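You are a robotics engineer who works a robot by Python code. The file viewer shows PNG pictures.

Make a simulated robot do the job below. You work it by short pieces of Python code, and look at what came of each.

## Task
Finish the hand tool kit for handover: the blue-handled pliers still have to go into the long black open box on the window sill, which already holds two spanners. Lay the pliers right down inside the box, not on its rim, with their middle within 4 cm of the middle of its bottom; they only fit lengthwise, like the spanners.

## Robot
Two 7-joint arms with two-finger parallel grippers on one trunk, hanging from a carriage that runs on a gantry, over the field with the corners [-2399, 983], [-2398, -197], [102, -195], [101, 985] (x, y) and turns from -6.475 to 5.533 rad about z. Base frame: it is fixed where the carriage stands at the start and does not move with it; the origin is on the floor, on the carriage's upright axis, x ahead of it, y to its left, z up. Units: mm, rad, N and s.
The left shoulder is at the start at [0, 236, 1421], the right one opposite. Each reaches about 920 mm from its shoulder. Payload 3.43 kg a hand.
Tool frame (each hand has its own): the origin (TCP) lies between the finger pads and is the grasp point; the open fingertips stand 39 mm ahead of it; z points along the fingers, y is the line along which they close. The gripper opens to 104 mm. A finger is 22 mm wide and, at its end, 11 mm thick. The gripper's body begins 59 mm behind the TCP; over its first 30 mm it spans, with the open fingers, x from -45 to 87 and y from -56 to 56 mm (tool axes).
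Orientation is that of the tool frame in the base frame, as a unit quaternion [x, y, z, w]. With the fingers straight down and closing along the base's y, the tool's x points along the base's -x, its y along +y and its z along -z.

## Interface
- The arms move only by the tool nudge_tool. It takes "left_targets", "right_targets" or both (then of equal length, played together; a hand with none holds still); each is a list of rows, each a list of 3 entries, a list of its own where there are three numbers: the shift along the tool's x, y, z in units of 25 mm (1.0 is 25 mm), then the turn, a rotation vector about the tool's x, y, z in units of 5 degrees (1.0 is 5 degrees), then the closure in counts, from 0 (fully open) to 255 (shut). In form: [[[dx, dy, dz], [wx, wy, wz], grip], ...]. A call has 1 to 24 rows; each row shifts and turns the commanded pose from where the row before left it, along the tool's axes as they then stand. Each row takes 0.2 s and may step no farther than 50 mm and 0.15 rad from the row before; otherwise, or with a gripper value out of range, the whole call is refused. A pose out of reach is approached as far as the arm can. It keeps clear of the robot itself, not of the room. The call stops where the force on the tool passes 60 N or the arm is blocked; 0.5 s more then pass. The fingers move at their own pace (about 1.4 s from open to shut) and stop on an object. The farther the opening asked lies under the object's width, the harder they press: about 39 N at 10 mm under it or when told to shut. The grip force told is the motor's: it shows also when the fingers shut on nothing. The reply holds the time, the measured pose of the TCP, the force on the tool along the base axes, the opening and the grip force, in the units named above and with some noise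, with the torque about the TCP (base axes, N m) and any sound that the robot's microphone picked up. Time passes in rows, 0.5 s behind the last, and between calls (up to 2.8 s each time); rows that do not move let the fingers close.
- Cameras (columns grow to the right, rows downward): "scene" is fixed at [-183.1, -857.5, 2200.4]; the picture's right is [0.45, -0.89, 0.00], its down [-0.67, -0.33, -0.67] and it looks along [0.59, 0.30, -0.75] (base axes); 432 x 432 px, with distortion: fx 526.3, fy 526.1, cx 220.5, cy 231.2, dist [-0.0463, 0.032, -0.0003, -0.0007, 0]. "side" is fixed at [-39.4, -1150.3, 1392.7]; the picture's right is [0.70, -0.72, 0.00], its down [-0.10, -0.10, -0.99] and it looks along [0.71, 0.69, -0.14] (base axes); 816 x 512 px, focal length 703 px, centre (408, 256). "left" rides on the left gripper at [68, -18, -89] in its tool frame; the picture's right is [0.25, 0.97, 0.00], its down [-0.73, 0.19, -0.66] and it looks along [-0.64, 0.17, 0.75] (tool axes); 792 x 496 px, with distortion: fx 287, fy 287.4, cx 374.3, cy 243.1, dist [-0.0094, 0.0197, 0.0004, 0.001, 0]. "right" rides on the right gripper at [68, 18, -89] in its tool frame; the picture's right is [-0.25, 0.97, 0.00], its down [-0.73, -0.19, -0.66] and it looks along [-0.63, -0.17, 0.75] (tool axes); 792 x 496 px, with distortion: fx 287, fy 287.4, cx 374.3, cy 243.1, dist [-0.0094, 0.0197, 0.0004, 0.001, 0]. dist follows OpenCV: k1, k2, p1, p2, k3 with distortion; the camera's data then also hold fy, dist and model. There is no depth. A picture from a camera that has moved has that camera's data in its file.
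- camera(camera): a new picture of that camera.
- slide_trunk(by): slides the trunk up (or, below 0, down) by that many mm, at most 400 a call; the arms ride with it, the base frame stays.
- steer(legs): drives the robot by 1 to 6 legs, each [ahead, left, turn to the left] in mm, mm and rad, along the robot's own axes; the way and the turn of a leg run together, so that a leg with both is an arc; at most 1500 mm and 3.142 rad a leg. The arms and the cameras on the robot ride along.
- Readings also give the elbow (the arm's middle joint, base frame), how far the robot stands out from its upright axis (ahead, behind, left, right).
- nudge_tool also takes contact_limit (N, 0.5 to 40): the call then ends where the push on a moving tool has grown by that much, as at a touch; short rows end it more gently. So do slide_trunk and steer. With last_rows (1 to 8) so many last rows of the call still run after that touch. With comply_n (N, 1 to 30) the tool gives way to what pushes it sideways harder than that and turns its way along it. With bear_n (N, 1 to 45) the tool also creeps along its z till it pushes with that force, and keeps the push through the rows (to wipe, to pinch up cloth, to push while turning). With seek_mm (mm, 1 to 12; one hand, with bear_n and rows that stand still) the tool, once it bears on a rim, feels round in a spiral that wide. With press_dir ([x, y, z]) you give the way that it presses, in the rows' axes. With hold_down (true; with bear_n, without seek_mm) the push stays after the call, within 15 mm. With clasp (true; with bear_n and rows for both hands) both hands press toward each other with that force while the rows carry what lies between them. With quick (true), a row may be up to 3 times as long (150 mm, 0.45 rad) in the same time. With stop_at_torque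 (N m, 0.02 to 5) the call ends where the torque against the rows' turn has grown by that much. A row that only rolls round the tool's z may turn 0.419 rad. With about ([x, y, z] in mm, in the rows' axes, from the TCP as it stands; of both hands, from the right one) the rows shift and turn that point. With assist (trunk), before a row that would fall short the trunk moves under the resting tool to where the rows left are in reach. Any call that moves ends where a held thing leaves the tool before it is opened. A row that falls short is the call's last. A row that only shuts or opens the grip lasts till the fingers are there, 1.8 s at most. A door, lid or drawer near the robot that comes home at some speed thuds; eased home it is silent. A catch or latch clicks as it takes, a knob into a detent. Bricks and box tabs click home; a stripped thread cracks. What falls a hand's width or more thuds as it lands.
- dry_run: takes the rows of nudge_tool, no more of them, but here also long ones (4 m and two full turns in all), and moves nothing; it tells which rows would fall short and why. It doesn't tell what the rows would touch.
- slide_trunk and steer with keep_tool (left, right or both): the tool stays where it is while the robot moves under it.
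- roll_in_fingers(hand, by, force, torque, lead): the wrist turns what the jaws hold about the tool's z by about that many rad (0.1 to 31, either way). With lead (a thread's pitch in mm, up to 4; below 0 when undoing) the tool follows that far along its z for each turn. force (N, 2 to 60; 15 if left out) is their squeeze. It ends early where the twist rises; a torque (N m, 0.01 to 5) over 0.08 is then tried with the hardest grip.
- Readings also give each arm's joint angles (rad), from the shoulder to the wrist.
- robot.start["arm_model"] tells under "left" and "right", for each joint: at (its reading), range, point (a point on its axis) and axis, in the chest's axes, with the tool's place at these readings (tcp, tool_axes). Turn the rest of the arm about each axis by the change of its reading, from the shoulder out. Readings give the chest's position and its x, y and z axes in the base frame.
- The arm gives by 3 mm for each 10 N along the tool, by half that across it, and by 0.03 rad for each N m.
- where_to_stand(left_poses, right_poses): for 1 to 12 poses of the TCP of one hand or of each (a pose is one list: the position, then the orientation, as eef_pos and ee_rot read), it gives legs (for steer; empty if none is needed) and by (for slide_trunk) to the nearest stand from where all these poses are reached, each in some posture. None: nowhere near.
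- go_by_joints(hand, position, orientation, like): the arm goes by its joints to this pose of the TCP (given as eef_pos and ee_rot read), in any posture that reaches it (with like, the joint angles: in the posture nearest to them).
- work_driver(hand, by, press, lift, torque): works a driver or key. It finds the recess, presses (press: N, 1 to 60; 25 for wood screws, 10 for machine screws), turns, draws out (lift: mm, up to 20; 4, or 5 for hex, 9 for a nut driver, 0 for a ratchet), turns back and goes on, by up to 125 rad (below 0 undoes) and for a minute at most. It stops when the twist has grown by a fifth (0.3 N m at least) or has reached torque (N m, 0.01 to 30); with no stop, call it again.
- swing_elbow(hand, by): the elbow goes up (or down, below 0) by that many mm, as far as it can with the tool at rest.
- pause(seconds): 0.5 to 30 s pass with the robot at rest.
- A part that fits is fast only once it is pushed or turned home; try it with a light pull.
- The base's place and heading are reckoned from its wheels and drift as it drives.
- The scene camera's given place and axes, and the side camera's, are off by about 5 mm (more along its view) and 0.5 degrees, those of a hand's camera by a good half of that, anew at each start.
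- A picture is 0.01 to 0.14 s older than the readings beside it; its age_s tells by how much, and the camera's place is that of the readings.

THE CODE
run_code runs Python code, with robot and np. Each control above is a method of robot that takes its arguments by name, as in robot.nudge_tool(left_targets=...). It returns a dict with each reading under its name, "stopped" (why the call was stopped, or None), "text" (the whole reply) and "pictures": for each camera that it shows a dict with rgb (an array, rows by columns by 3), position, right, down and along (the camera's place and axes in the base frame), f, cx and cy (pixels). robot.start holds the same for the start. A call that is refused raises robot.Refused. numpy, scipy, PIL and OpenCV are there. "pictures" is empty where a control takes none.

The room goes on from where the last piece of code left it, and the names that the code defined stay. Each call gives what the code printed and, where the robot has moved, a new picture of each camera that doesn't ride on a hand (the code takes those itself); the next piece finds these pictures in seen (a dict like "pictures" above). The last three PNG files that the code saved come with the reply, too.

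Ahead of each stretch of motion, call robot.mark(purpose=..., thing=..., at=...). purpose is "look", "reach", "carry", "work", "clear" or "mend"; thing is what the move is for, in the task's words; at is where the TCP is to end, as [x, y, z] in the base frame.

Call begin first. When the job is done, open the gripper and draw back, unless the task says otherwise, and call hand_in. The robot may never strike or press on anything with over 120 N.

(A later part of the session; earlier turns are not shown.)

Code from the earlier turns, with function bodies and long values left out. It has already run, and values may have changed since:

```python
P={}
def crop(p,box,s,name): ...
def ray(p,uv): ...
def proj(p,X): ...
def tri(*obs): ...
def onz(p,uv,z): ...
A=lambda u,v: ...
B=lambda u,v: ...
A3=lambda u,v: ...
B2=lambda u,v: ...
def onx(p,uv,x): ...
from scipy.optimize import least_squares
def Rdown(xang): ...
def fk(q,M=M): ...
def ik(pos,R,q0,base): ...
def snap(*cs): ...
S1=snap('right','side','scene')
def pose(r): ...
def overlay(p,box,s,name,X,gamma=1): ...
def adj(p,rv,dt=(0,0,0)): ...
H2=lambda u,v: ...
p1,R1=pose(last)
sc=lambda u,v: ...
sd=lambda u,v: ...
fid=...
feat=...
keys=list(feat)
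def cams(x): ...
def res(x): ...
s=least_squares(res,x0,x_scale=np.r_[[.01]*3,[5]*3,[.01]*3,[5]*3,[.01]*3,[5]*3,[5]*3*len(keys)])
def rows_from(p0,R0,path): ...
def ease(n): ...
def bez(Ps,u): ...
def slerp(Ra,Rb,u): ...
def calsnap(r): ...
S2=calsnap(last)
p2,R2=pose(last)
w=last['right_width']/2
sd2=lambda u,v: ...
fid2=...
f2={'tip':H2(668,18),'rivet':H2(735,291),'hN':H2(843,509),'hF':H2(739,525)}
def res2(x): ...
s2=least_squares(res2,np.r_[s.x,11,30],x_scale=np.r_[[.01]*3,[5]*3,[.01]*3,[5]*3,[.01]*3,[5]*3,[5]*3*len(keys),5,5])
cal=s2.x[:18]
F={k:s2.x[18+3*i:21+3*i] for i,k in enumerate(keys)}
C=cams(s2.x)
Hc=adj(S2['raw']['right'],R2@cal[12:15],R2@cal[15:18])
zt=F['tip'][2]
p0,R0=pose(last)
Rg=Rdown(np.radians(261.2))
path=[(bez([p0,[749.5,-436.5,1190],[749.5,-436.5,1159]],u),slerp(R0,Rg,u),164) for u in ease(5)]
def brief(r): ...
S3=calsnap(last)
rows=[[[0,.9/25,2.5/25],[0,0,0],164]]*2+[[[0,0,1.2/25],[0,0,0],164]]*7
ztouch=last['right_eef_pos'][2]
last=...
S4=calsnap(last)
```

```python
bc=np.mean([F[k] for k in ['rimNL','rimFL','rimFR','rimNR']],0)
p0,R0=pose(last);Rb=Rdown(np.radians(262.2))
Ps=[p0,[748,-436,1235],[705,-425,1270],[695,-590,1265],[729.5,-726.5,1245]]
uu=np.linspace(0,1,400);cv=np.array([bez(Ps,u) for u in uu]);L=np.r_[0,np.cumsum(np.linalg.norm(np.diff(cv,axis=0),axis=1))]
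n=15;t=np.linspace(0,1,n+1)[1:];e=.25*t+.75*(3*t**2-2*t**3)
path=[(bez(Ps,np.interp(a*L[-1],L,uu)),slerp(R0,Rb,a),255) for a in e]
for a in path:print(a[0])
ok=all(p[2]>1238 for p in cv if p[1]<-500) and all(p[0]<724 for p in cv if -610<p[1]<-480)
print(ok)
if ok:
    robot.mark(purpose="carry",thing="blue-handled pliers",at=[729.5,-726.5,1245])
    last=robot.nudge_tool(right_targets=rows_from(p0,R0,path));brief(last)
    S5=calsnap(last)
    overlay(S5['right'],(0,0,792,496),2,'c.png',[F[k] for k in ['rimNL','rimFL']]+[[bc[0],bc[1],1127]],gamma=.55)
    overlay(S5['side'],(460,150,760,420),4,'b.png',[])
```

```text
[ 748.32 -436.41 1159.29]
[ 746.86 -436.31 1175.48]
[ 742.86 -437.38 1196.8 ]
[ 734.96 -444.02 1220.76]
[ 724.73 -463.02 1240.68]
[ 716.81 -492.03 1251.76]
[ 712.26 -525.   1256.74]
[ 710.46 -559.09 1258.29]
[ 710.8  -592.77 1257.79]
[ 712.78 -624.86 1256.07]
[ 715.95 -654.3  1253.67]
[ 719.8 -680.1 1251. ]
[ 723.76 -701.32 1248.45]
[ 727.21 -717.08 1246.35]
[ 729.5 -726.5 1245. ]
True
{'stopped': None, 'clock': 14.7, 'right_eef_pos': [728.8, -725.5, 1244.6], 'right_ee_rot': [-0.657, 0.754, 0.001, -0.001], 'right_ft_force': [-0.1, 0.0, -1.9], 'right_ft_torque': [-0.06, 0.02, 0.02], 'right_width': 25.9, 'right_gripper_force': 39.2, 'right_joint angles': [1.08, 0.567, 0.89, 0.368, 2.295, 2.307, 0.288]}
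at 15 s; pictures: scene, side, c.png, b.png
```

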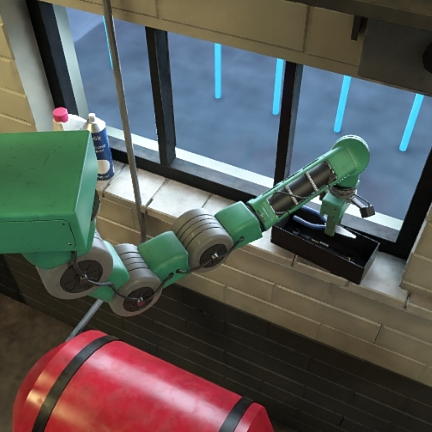

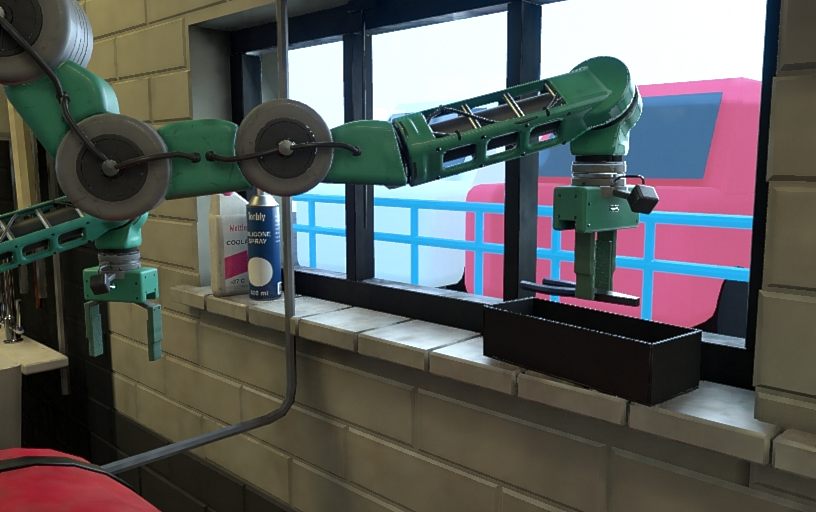

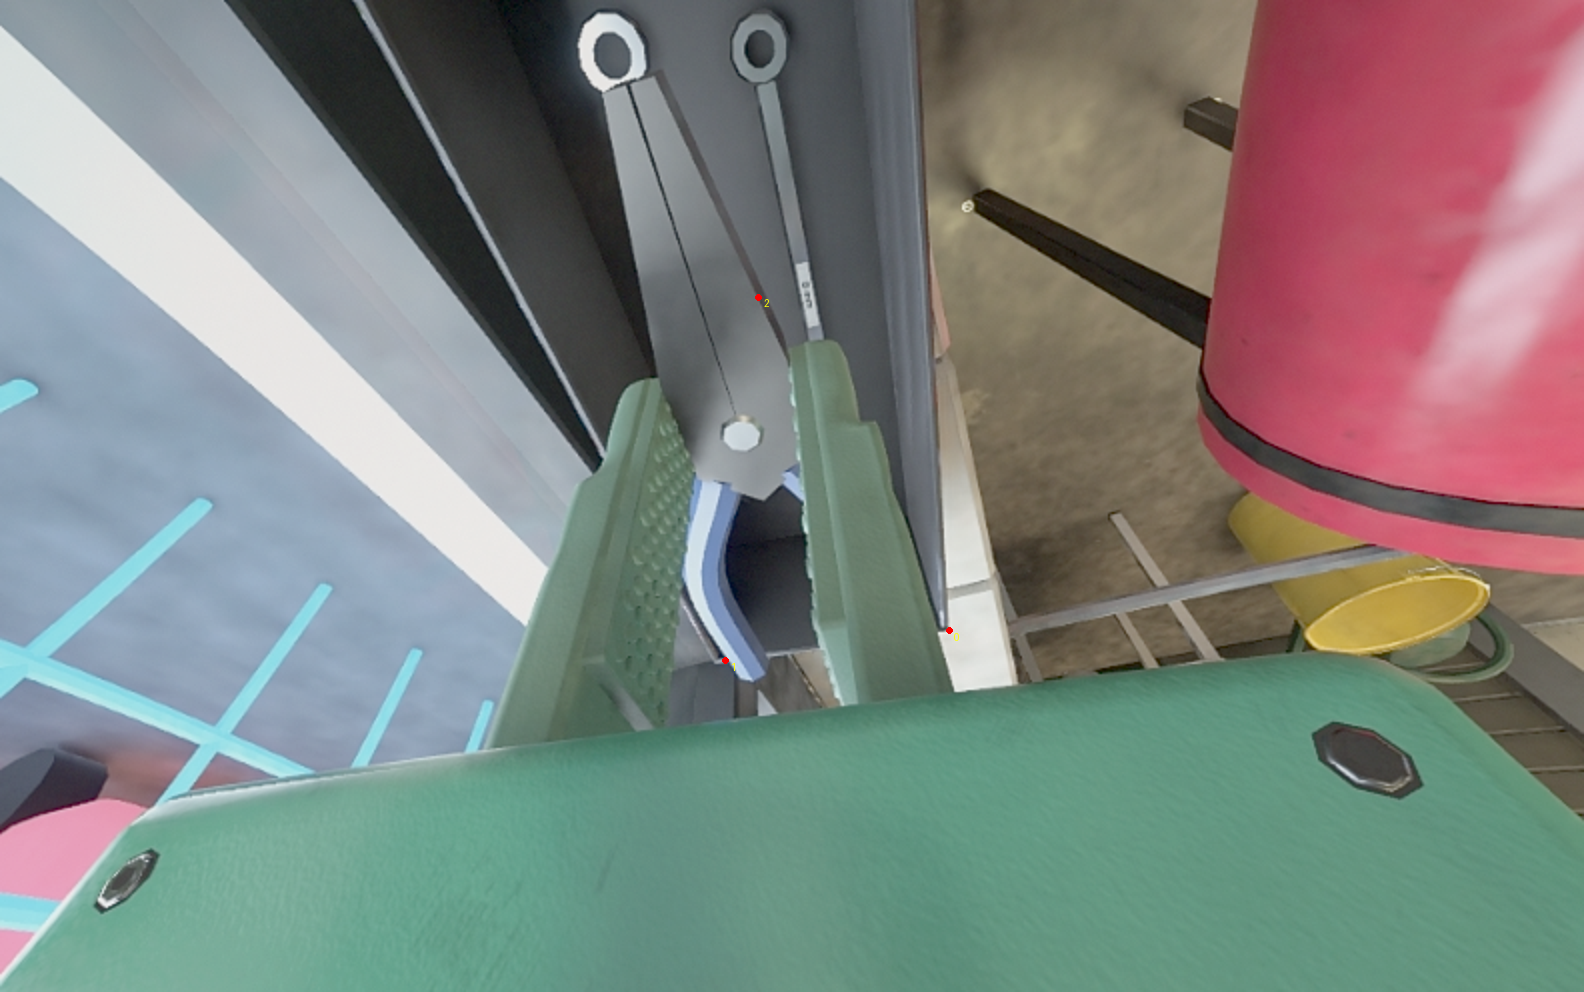

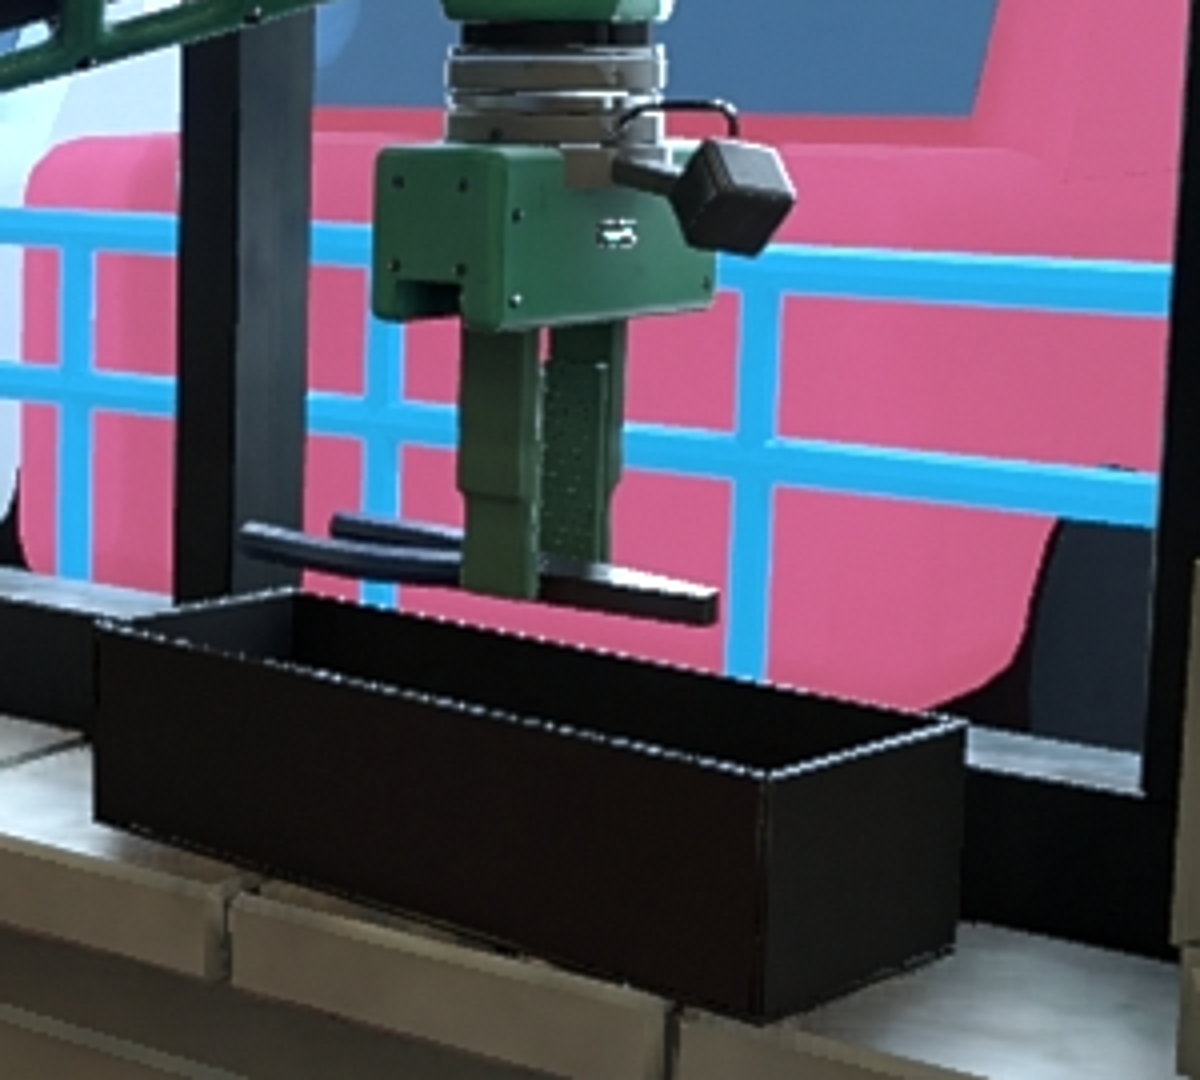

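```python
H=S5['right'];p5,R5=S5['p'],S5['R']
tl=lambda X:R5.T@(X-p5)
for nme,uv,z in [('ringF',(612,51),1132),('ringN',(759,47),1132),('shaftN',(815,338),1130),('rimF',(358,2),1193),('rimF2',(598,448),1193),('rimN',(914,2),1193),('rimN2',(946,627),1193),('cornerF',(718,661),1193),('floorF',(499,2),1127),('floorF2',(636,322),1127),('floorN',(854,2),1127),('floorN2',(897,480),1127),('floor end',(770,540),1127)]:
    X=onz(H,H2(*uv),z);print(nme,X,tl(X))
for nme,uv in [('tip',(628,84)),('rivet',(742,433)),('hF',(755,678))]:
    X=onz(H,H2(*uv),p5[2]-17);print(nme,X,tl(X))
for nme,uv in [('open end F',A(582,305)),('label F',A(722,372)),('ring F',A(850,443))]:
    X=onz(C['scene'],uv,1131);print(nme,X,tl(X))
print(tl(bc))
overlay(P['scene'],(265,195,385,290),10,'a.png',[],gamma=.5)
```

```text
ringF [ 742.85 -790.62 1132.  ] [ 62.56 -23.14 112.55]
ringN [ 705.17 -776.2  1132.  ] [ 53.43  16.16 112.66]
shaftN [ 717.62 -687.24 1130.  ] [-36.39  15.98 114.64]
rimF [ 768.84 -812.97 1193.  ] [ 81.15 -51.78  51.47]
rimF2 [ 783.53 -709.95 1193.  ] [-22.91 -52.23  51.45]
rimN [ 675.74 -775.55 1193.  ] [56.83 45.57 51.74]
rimN2 [ 702.47 -579.86 1193.  ] [-140.68   45.86   51.7 ]
cornerF [ 797.9  -590.93 1193.  ] [-142.77  -50.18   51.43]
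floorF [ 766.64 -810.78 1127.  ] [ 79.27 -49.48 117.48]
floorF2 [ 778.11 -717.18 1127.  ] [-15.02 -48.03 117.46]
floorN [ 678.26 -774.92 1127.  ] [ 55.85  42.97 117.73]
floorN2 [ 704.68 -603.31 1127.  ] [-117.76   40.28  117.69]
floor end [ 773.7  -587.49 1127.  ] [-142.87  -25.93  117.5 ]
tip [ 722.41 -785.95 1227.6 ] [60.75 -1.99 17.01]
rivet [ 731.15 -721.94 1227.6 ] [-3.85 -1.89 16.99]
hF [ 766.03 -627.46 1227.6 ] [-102.22  -23.51   16.91]
open end F [ 763.01 -624.42 1131.  ] [-104.83  -20.38  113.52]
label F [ 751.2  -708.43 1131.  ] [-19.99 -20.18 113.54]
ring F [ 734.54 -784.19 1131.  ] [ 57.33 -14.04 113.57]
[-16.96  -0.81  51.74]
at 15 s; pictures: a.png
```

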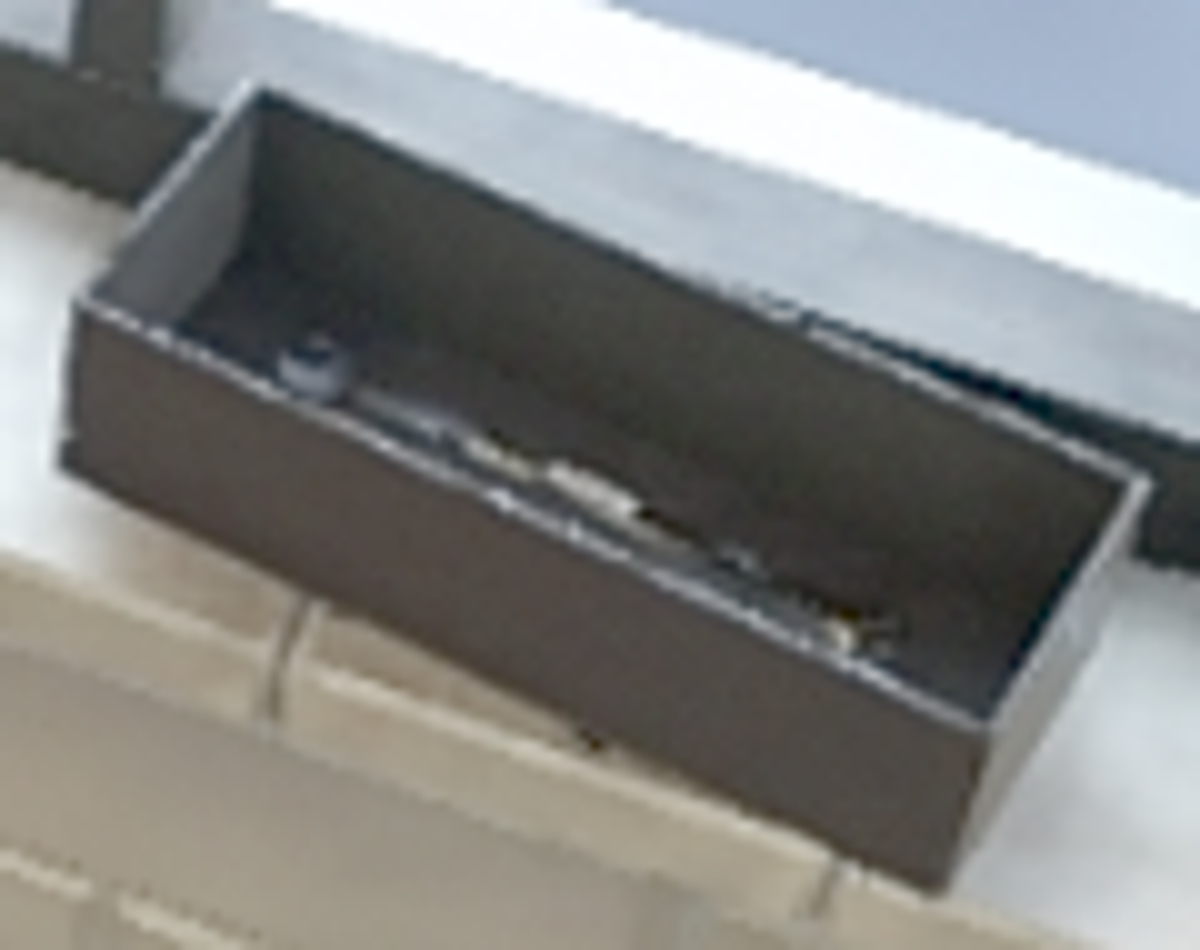

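```python
robot.mark(purpose="carry",thing="blue-handled pliers",at=[729.7,-725.7,1157])
e=np.diff(np.r_[0,ease(6)])
last=robot.nudge_tool(right_targets=[[[0,-.5*a/25,76*a/25],[0,0,0],255] for a in e]);brief(last)
if last['stopped'] is None:
    last=robot.nudge_tool(right_targets=[[[0,0,1.5/25],[0,0,0],255]]*13,contact_limit=3);brief(last)
S6=calsnap(last)
overlay(S6['right'],(0,0,792,496),2,'c.png',[],gamma=.6)
overlay(S6['side'],(460,150,760,420),3,'b.png',[])
```

```text
{'stopped': None, 'clock': 16.4, 'right_eef_pos': [729.4, -725.8, 1170.3], 'right_ee_rot': [-0.657, 0.754, 0.001, 0.002], 'right_ft_force': [-0.3, -0.1, -1.9], 'right_ft_torque': [-0.09, 0.01, 0.0], 'right_width': 25.9, 'right_gripper_force': 38.1, 'right_joint angles': [1.082, 0.531, 0.738, 0.443, 2.417, 2.121, 0.405]}
{'stopped': "stopped in row 11 (right hand): the force on the tool changed by as much as was asked; the commanded pose now lies on the row's line, as far along as the tool got", 'clock': 19.2, 'right_eef_pos': [729.8, -726.7, 1156.2], 'right_ee_rot': [-0.658, 0.753, 0.0, 0.005], 'right_ft_force': [-0.3, 0.3, -2.2], 'right_ft_torque': [-0.02, 0.03, 0.01], 'right_width': 25.9, 'right_gripper_force': 39.4, 'right_joint angles': [1.086, 0.538, 0.705, 0.449, 2.443, 2.086, 0.421]}
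at 19 s; pictures: scene, side, c.png, b.png
```

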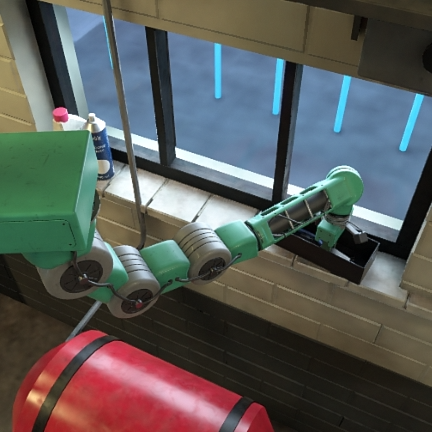

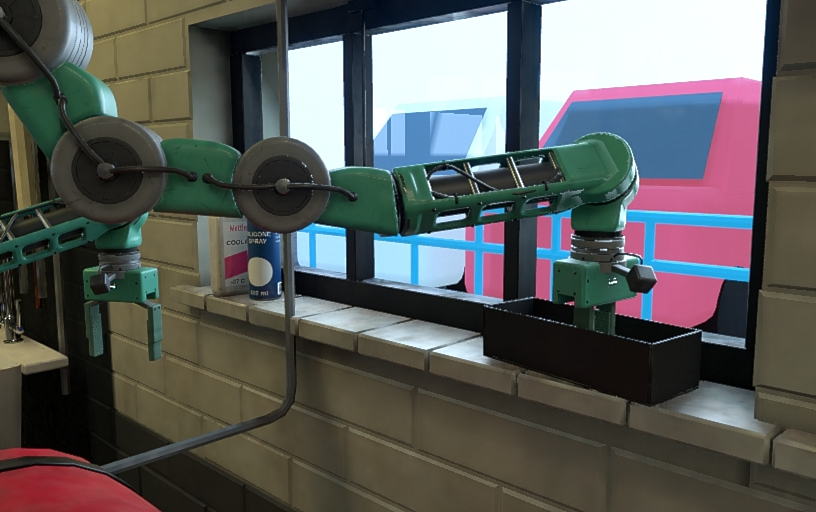

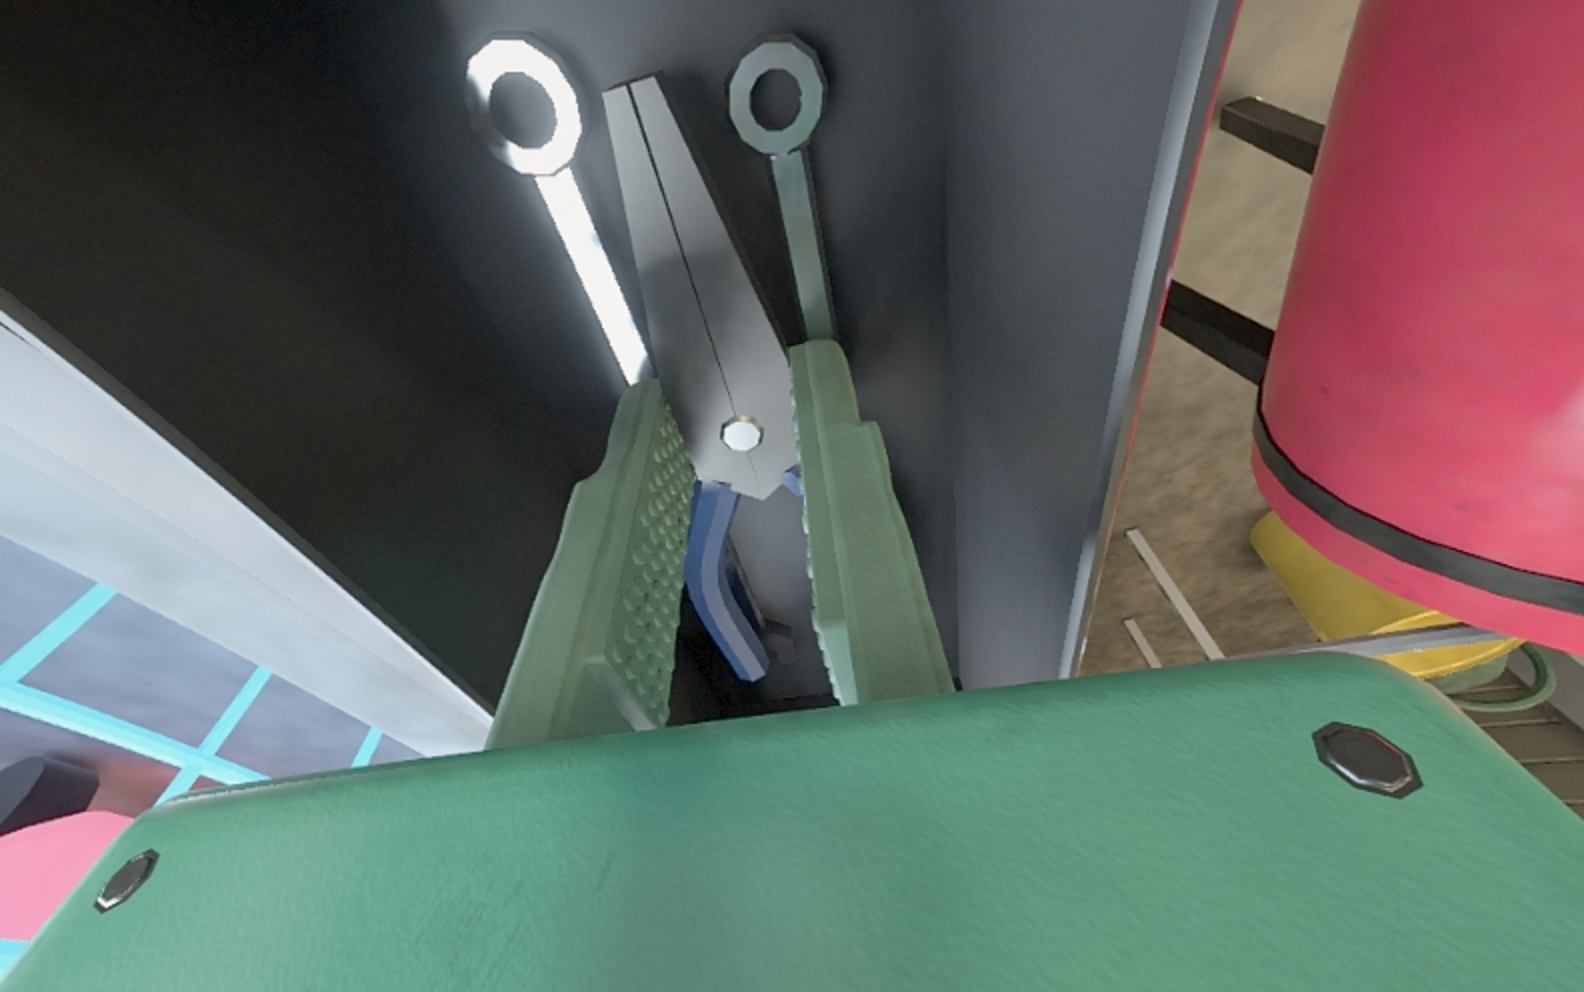

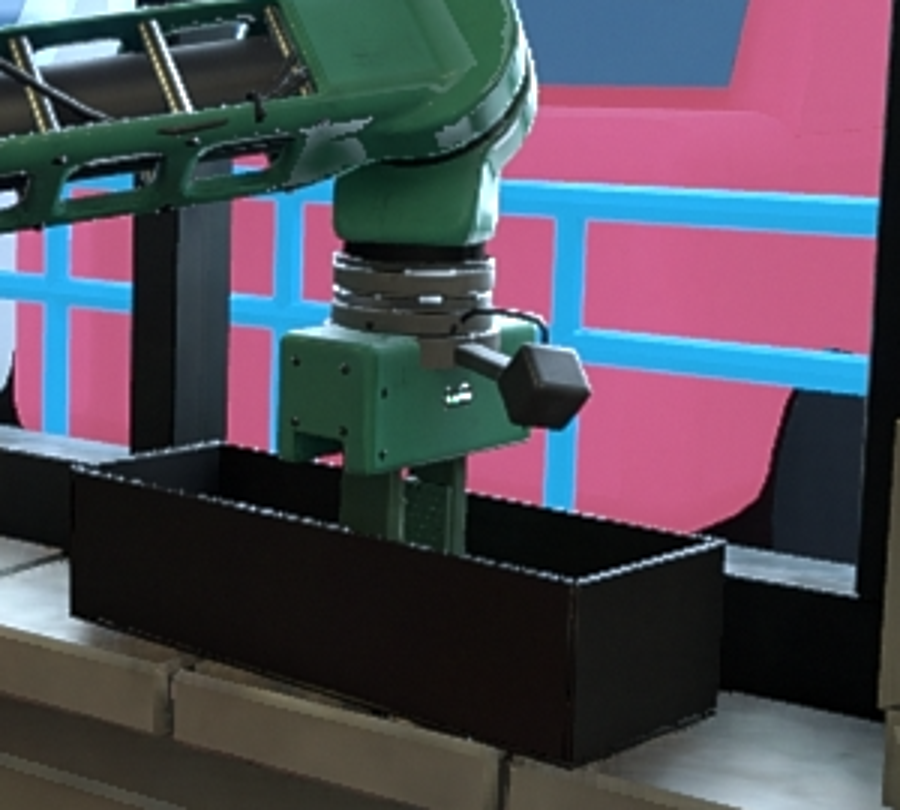

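```python
robot.mark(purpose="clear",thing="blue-handled pliers",at=[729,-726,1246])
rows=[[[0,0,0],[0,0,0],172],[[0,0,-1.5/25],[0,0,0],172]]+[[[0,0,-88*a/25],[0,0,0],172] for a in np.diff(np.r_[0,ease(6)])]
last=robot.nudge_tool(right_targets=rows);print(last['text'])
S7=calsnap(last)
overlay(S7['right'],(0,0,792,496),2,'c.png',[[bc[0],bc[1],1127]],gamma=.6)
```

```text
clock: 21.7
left_eef_pos: [454.8, -7.2, 1100.1]
left_ee_rot: [-0.251, 0.968, -0.001, 0.0]
left_ft_force: [0.9, -0.7, -0.2]
left_ft_torque: [-0.03, 0.02, -0.01]
left_width: 103.8
left_gripper_force: 0.0
left_joint angles: [-0.578, -0.119, 0.756, 1.203, 0.86, -2.328, 1.438]
left_elbow: [83.7, 22.3, 1249.3]
right_eef_pos: [729.3, -727.7, 1245.3]
right_ee_rot: [-0.657, 0.754, 0.001, 0.001]
right_ft_force: [-0.2, -0.1, 0.2]
right_ft_torque: [0.04, 0.01, -0.01]
right_width: 33.6
right_gripper_force: 0.1
right_joint angles: [1.084, 0.579, 0.857, 0.396, 2.29, 2.32, 0.278]
right_elbow: [418.0, -522.9, 1399.5]
right joints allow a turn about the tool's z of: [2.967, -3.316]
trunk travel left (down, up): [-533.0, 107.0]
robot x, y, heading: [91.1, -183.7, 0.505]
stands out: [455.0, 106.0, 334.0, 857.0]
chest position: [90.0, -179.7, 1518.8]
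chest axes: [[0.8745, 0.485, -0.0001], [-0.485, 0.8745, 0.0001], [0.0001, -0.0001, 1.0]]
at 22 s; pictures: scene, side, c.png
```

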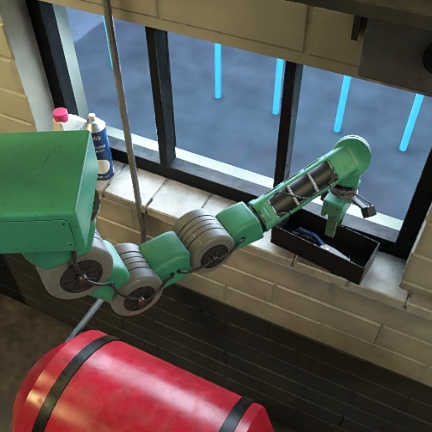

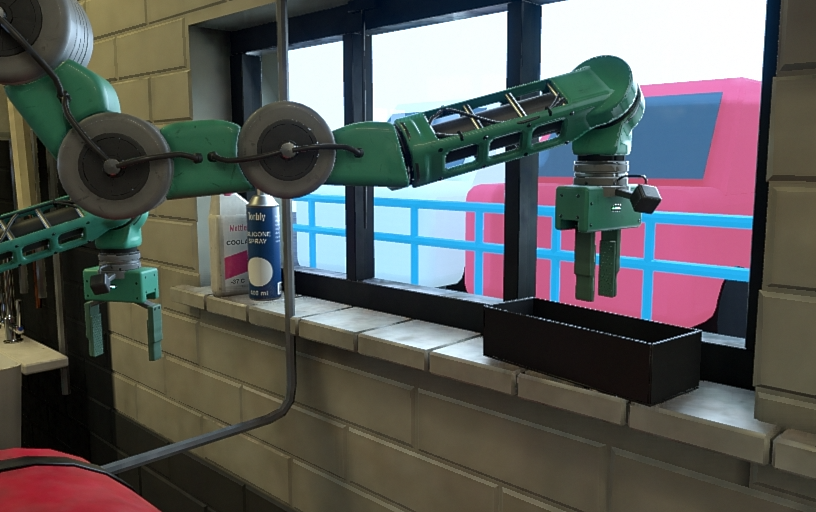

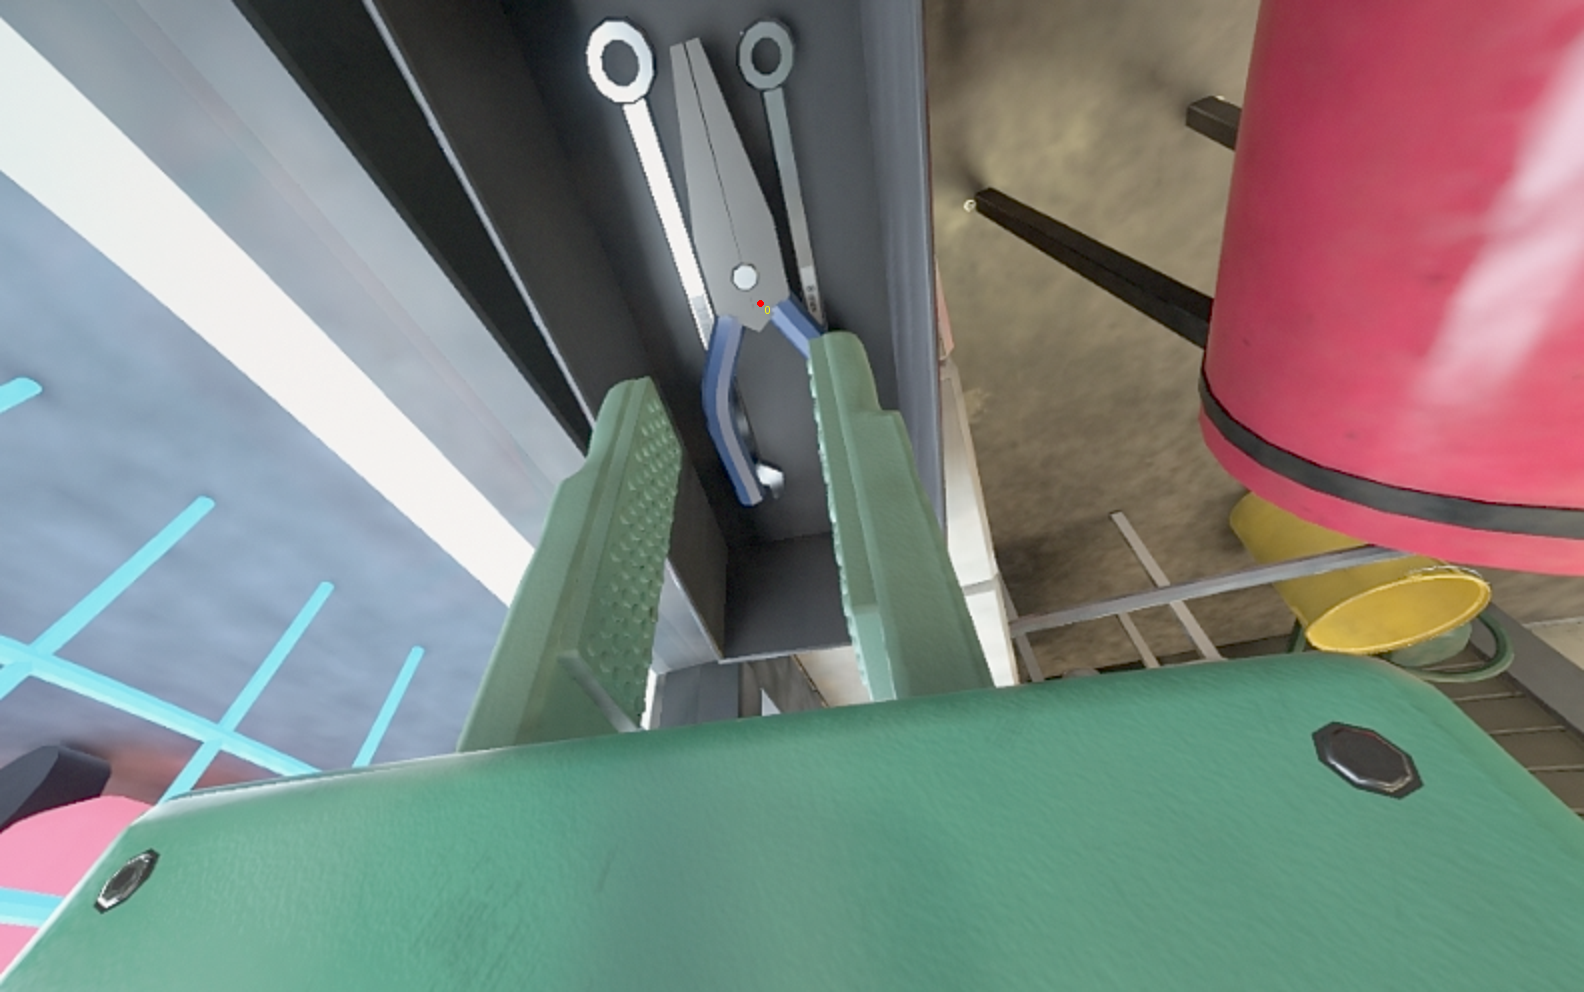

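```python
H=S7['right']
tp=onz(H,H2(686,42),1137);rv=onz(H,H2(745,276),1140);d=(rv-tp);d[2]=0;d/=np.linalg.norm(d)
print('middle',tp+81*d,'box',bc,np.degrees(np.arctan2(d[1],d[0])))
p0,R0=pose(last);tg=[590,-660,1262]
robot.mark(purpose="clear",thing="blue-handled pliers",at=tg)
rows=rows_from(p0,R0,[(bez([p0,[700,-715,1264],tg],u),R0,0) for u in ease(7)])
dr=robot.dry_run(right_targets=rows)['text'];print(dr)
if 'every row' in dr:
    last=robot.nudge_tool(right_targets=rows);brief(last)
S8=calsnap(last)
overlay(S8['scene'],(255,185,395,300),8,'a.png',[F[k] for k in ['rimNL','rimFL','rimFR','rimNR']],gamma=.6)
```

```text
middle [ 733.45 -706.94 1137.  ] box [ 731.78 -708.8  1192.85] 81.91297713038605
every row is in reach
{'stopped': None, 'clock': 24.1, 'right_eef_pos': [591.7, -658.2, 1262.5], 'right_ee_rot': [-0.657, 0.754, 0.001, 0.0], 'right_ft_force': [0.4, -0.4, -0.1], 'right_ft_torque': [0.0, 0.03, 0.03], 'right_width': 103.6, 'right_gripper_force': 0.1, 'right_joint angles': [1.119, -0.307, 1.569, 0.749, 1.998, 2.695, -0.047]}
at 24 s; pictures: scene, side, a.png
```

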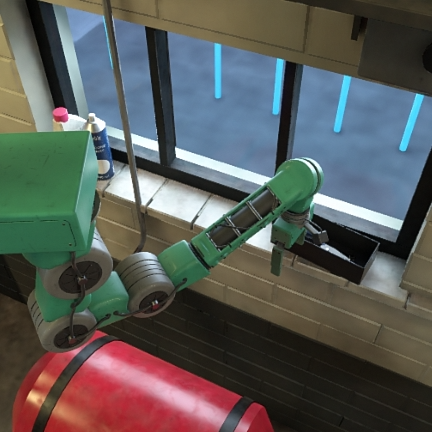

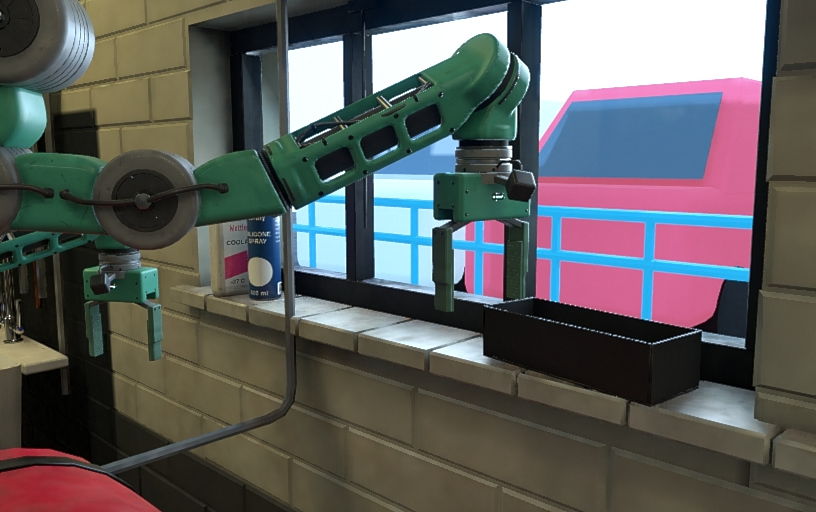

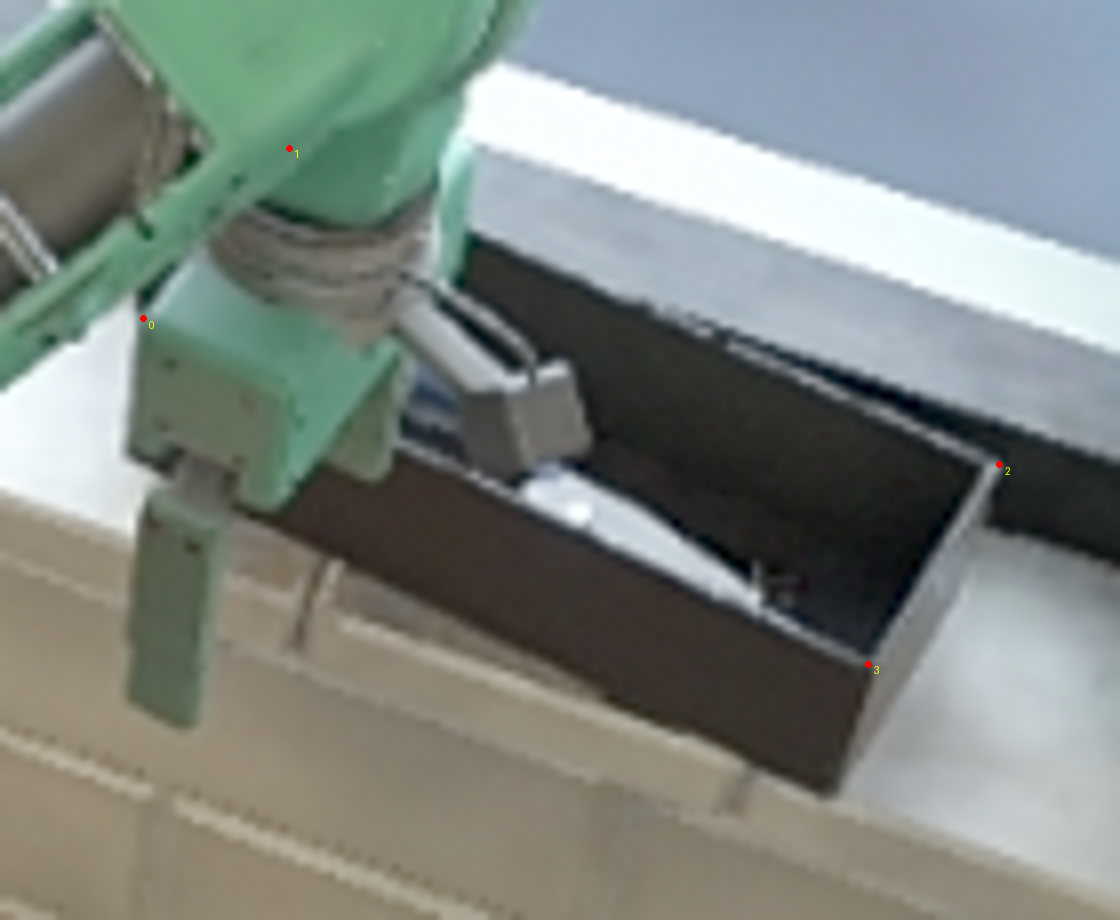

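Request:
hand_in()

```text
Handed in.
```

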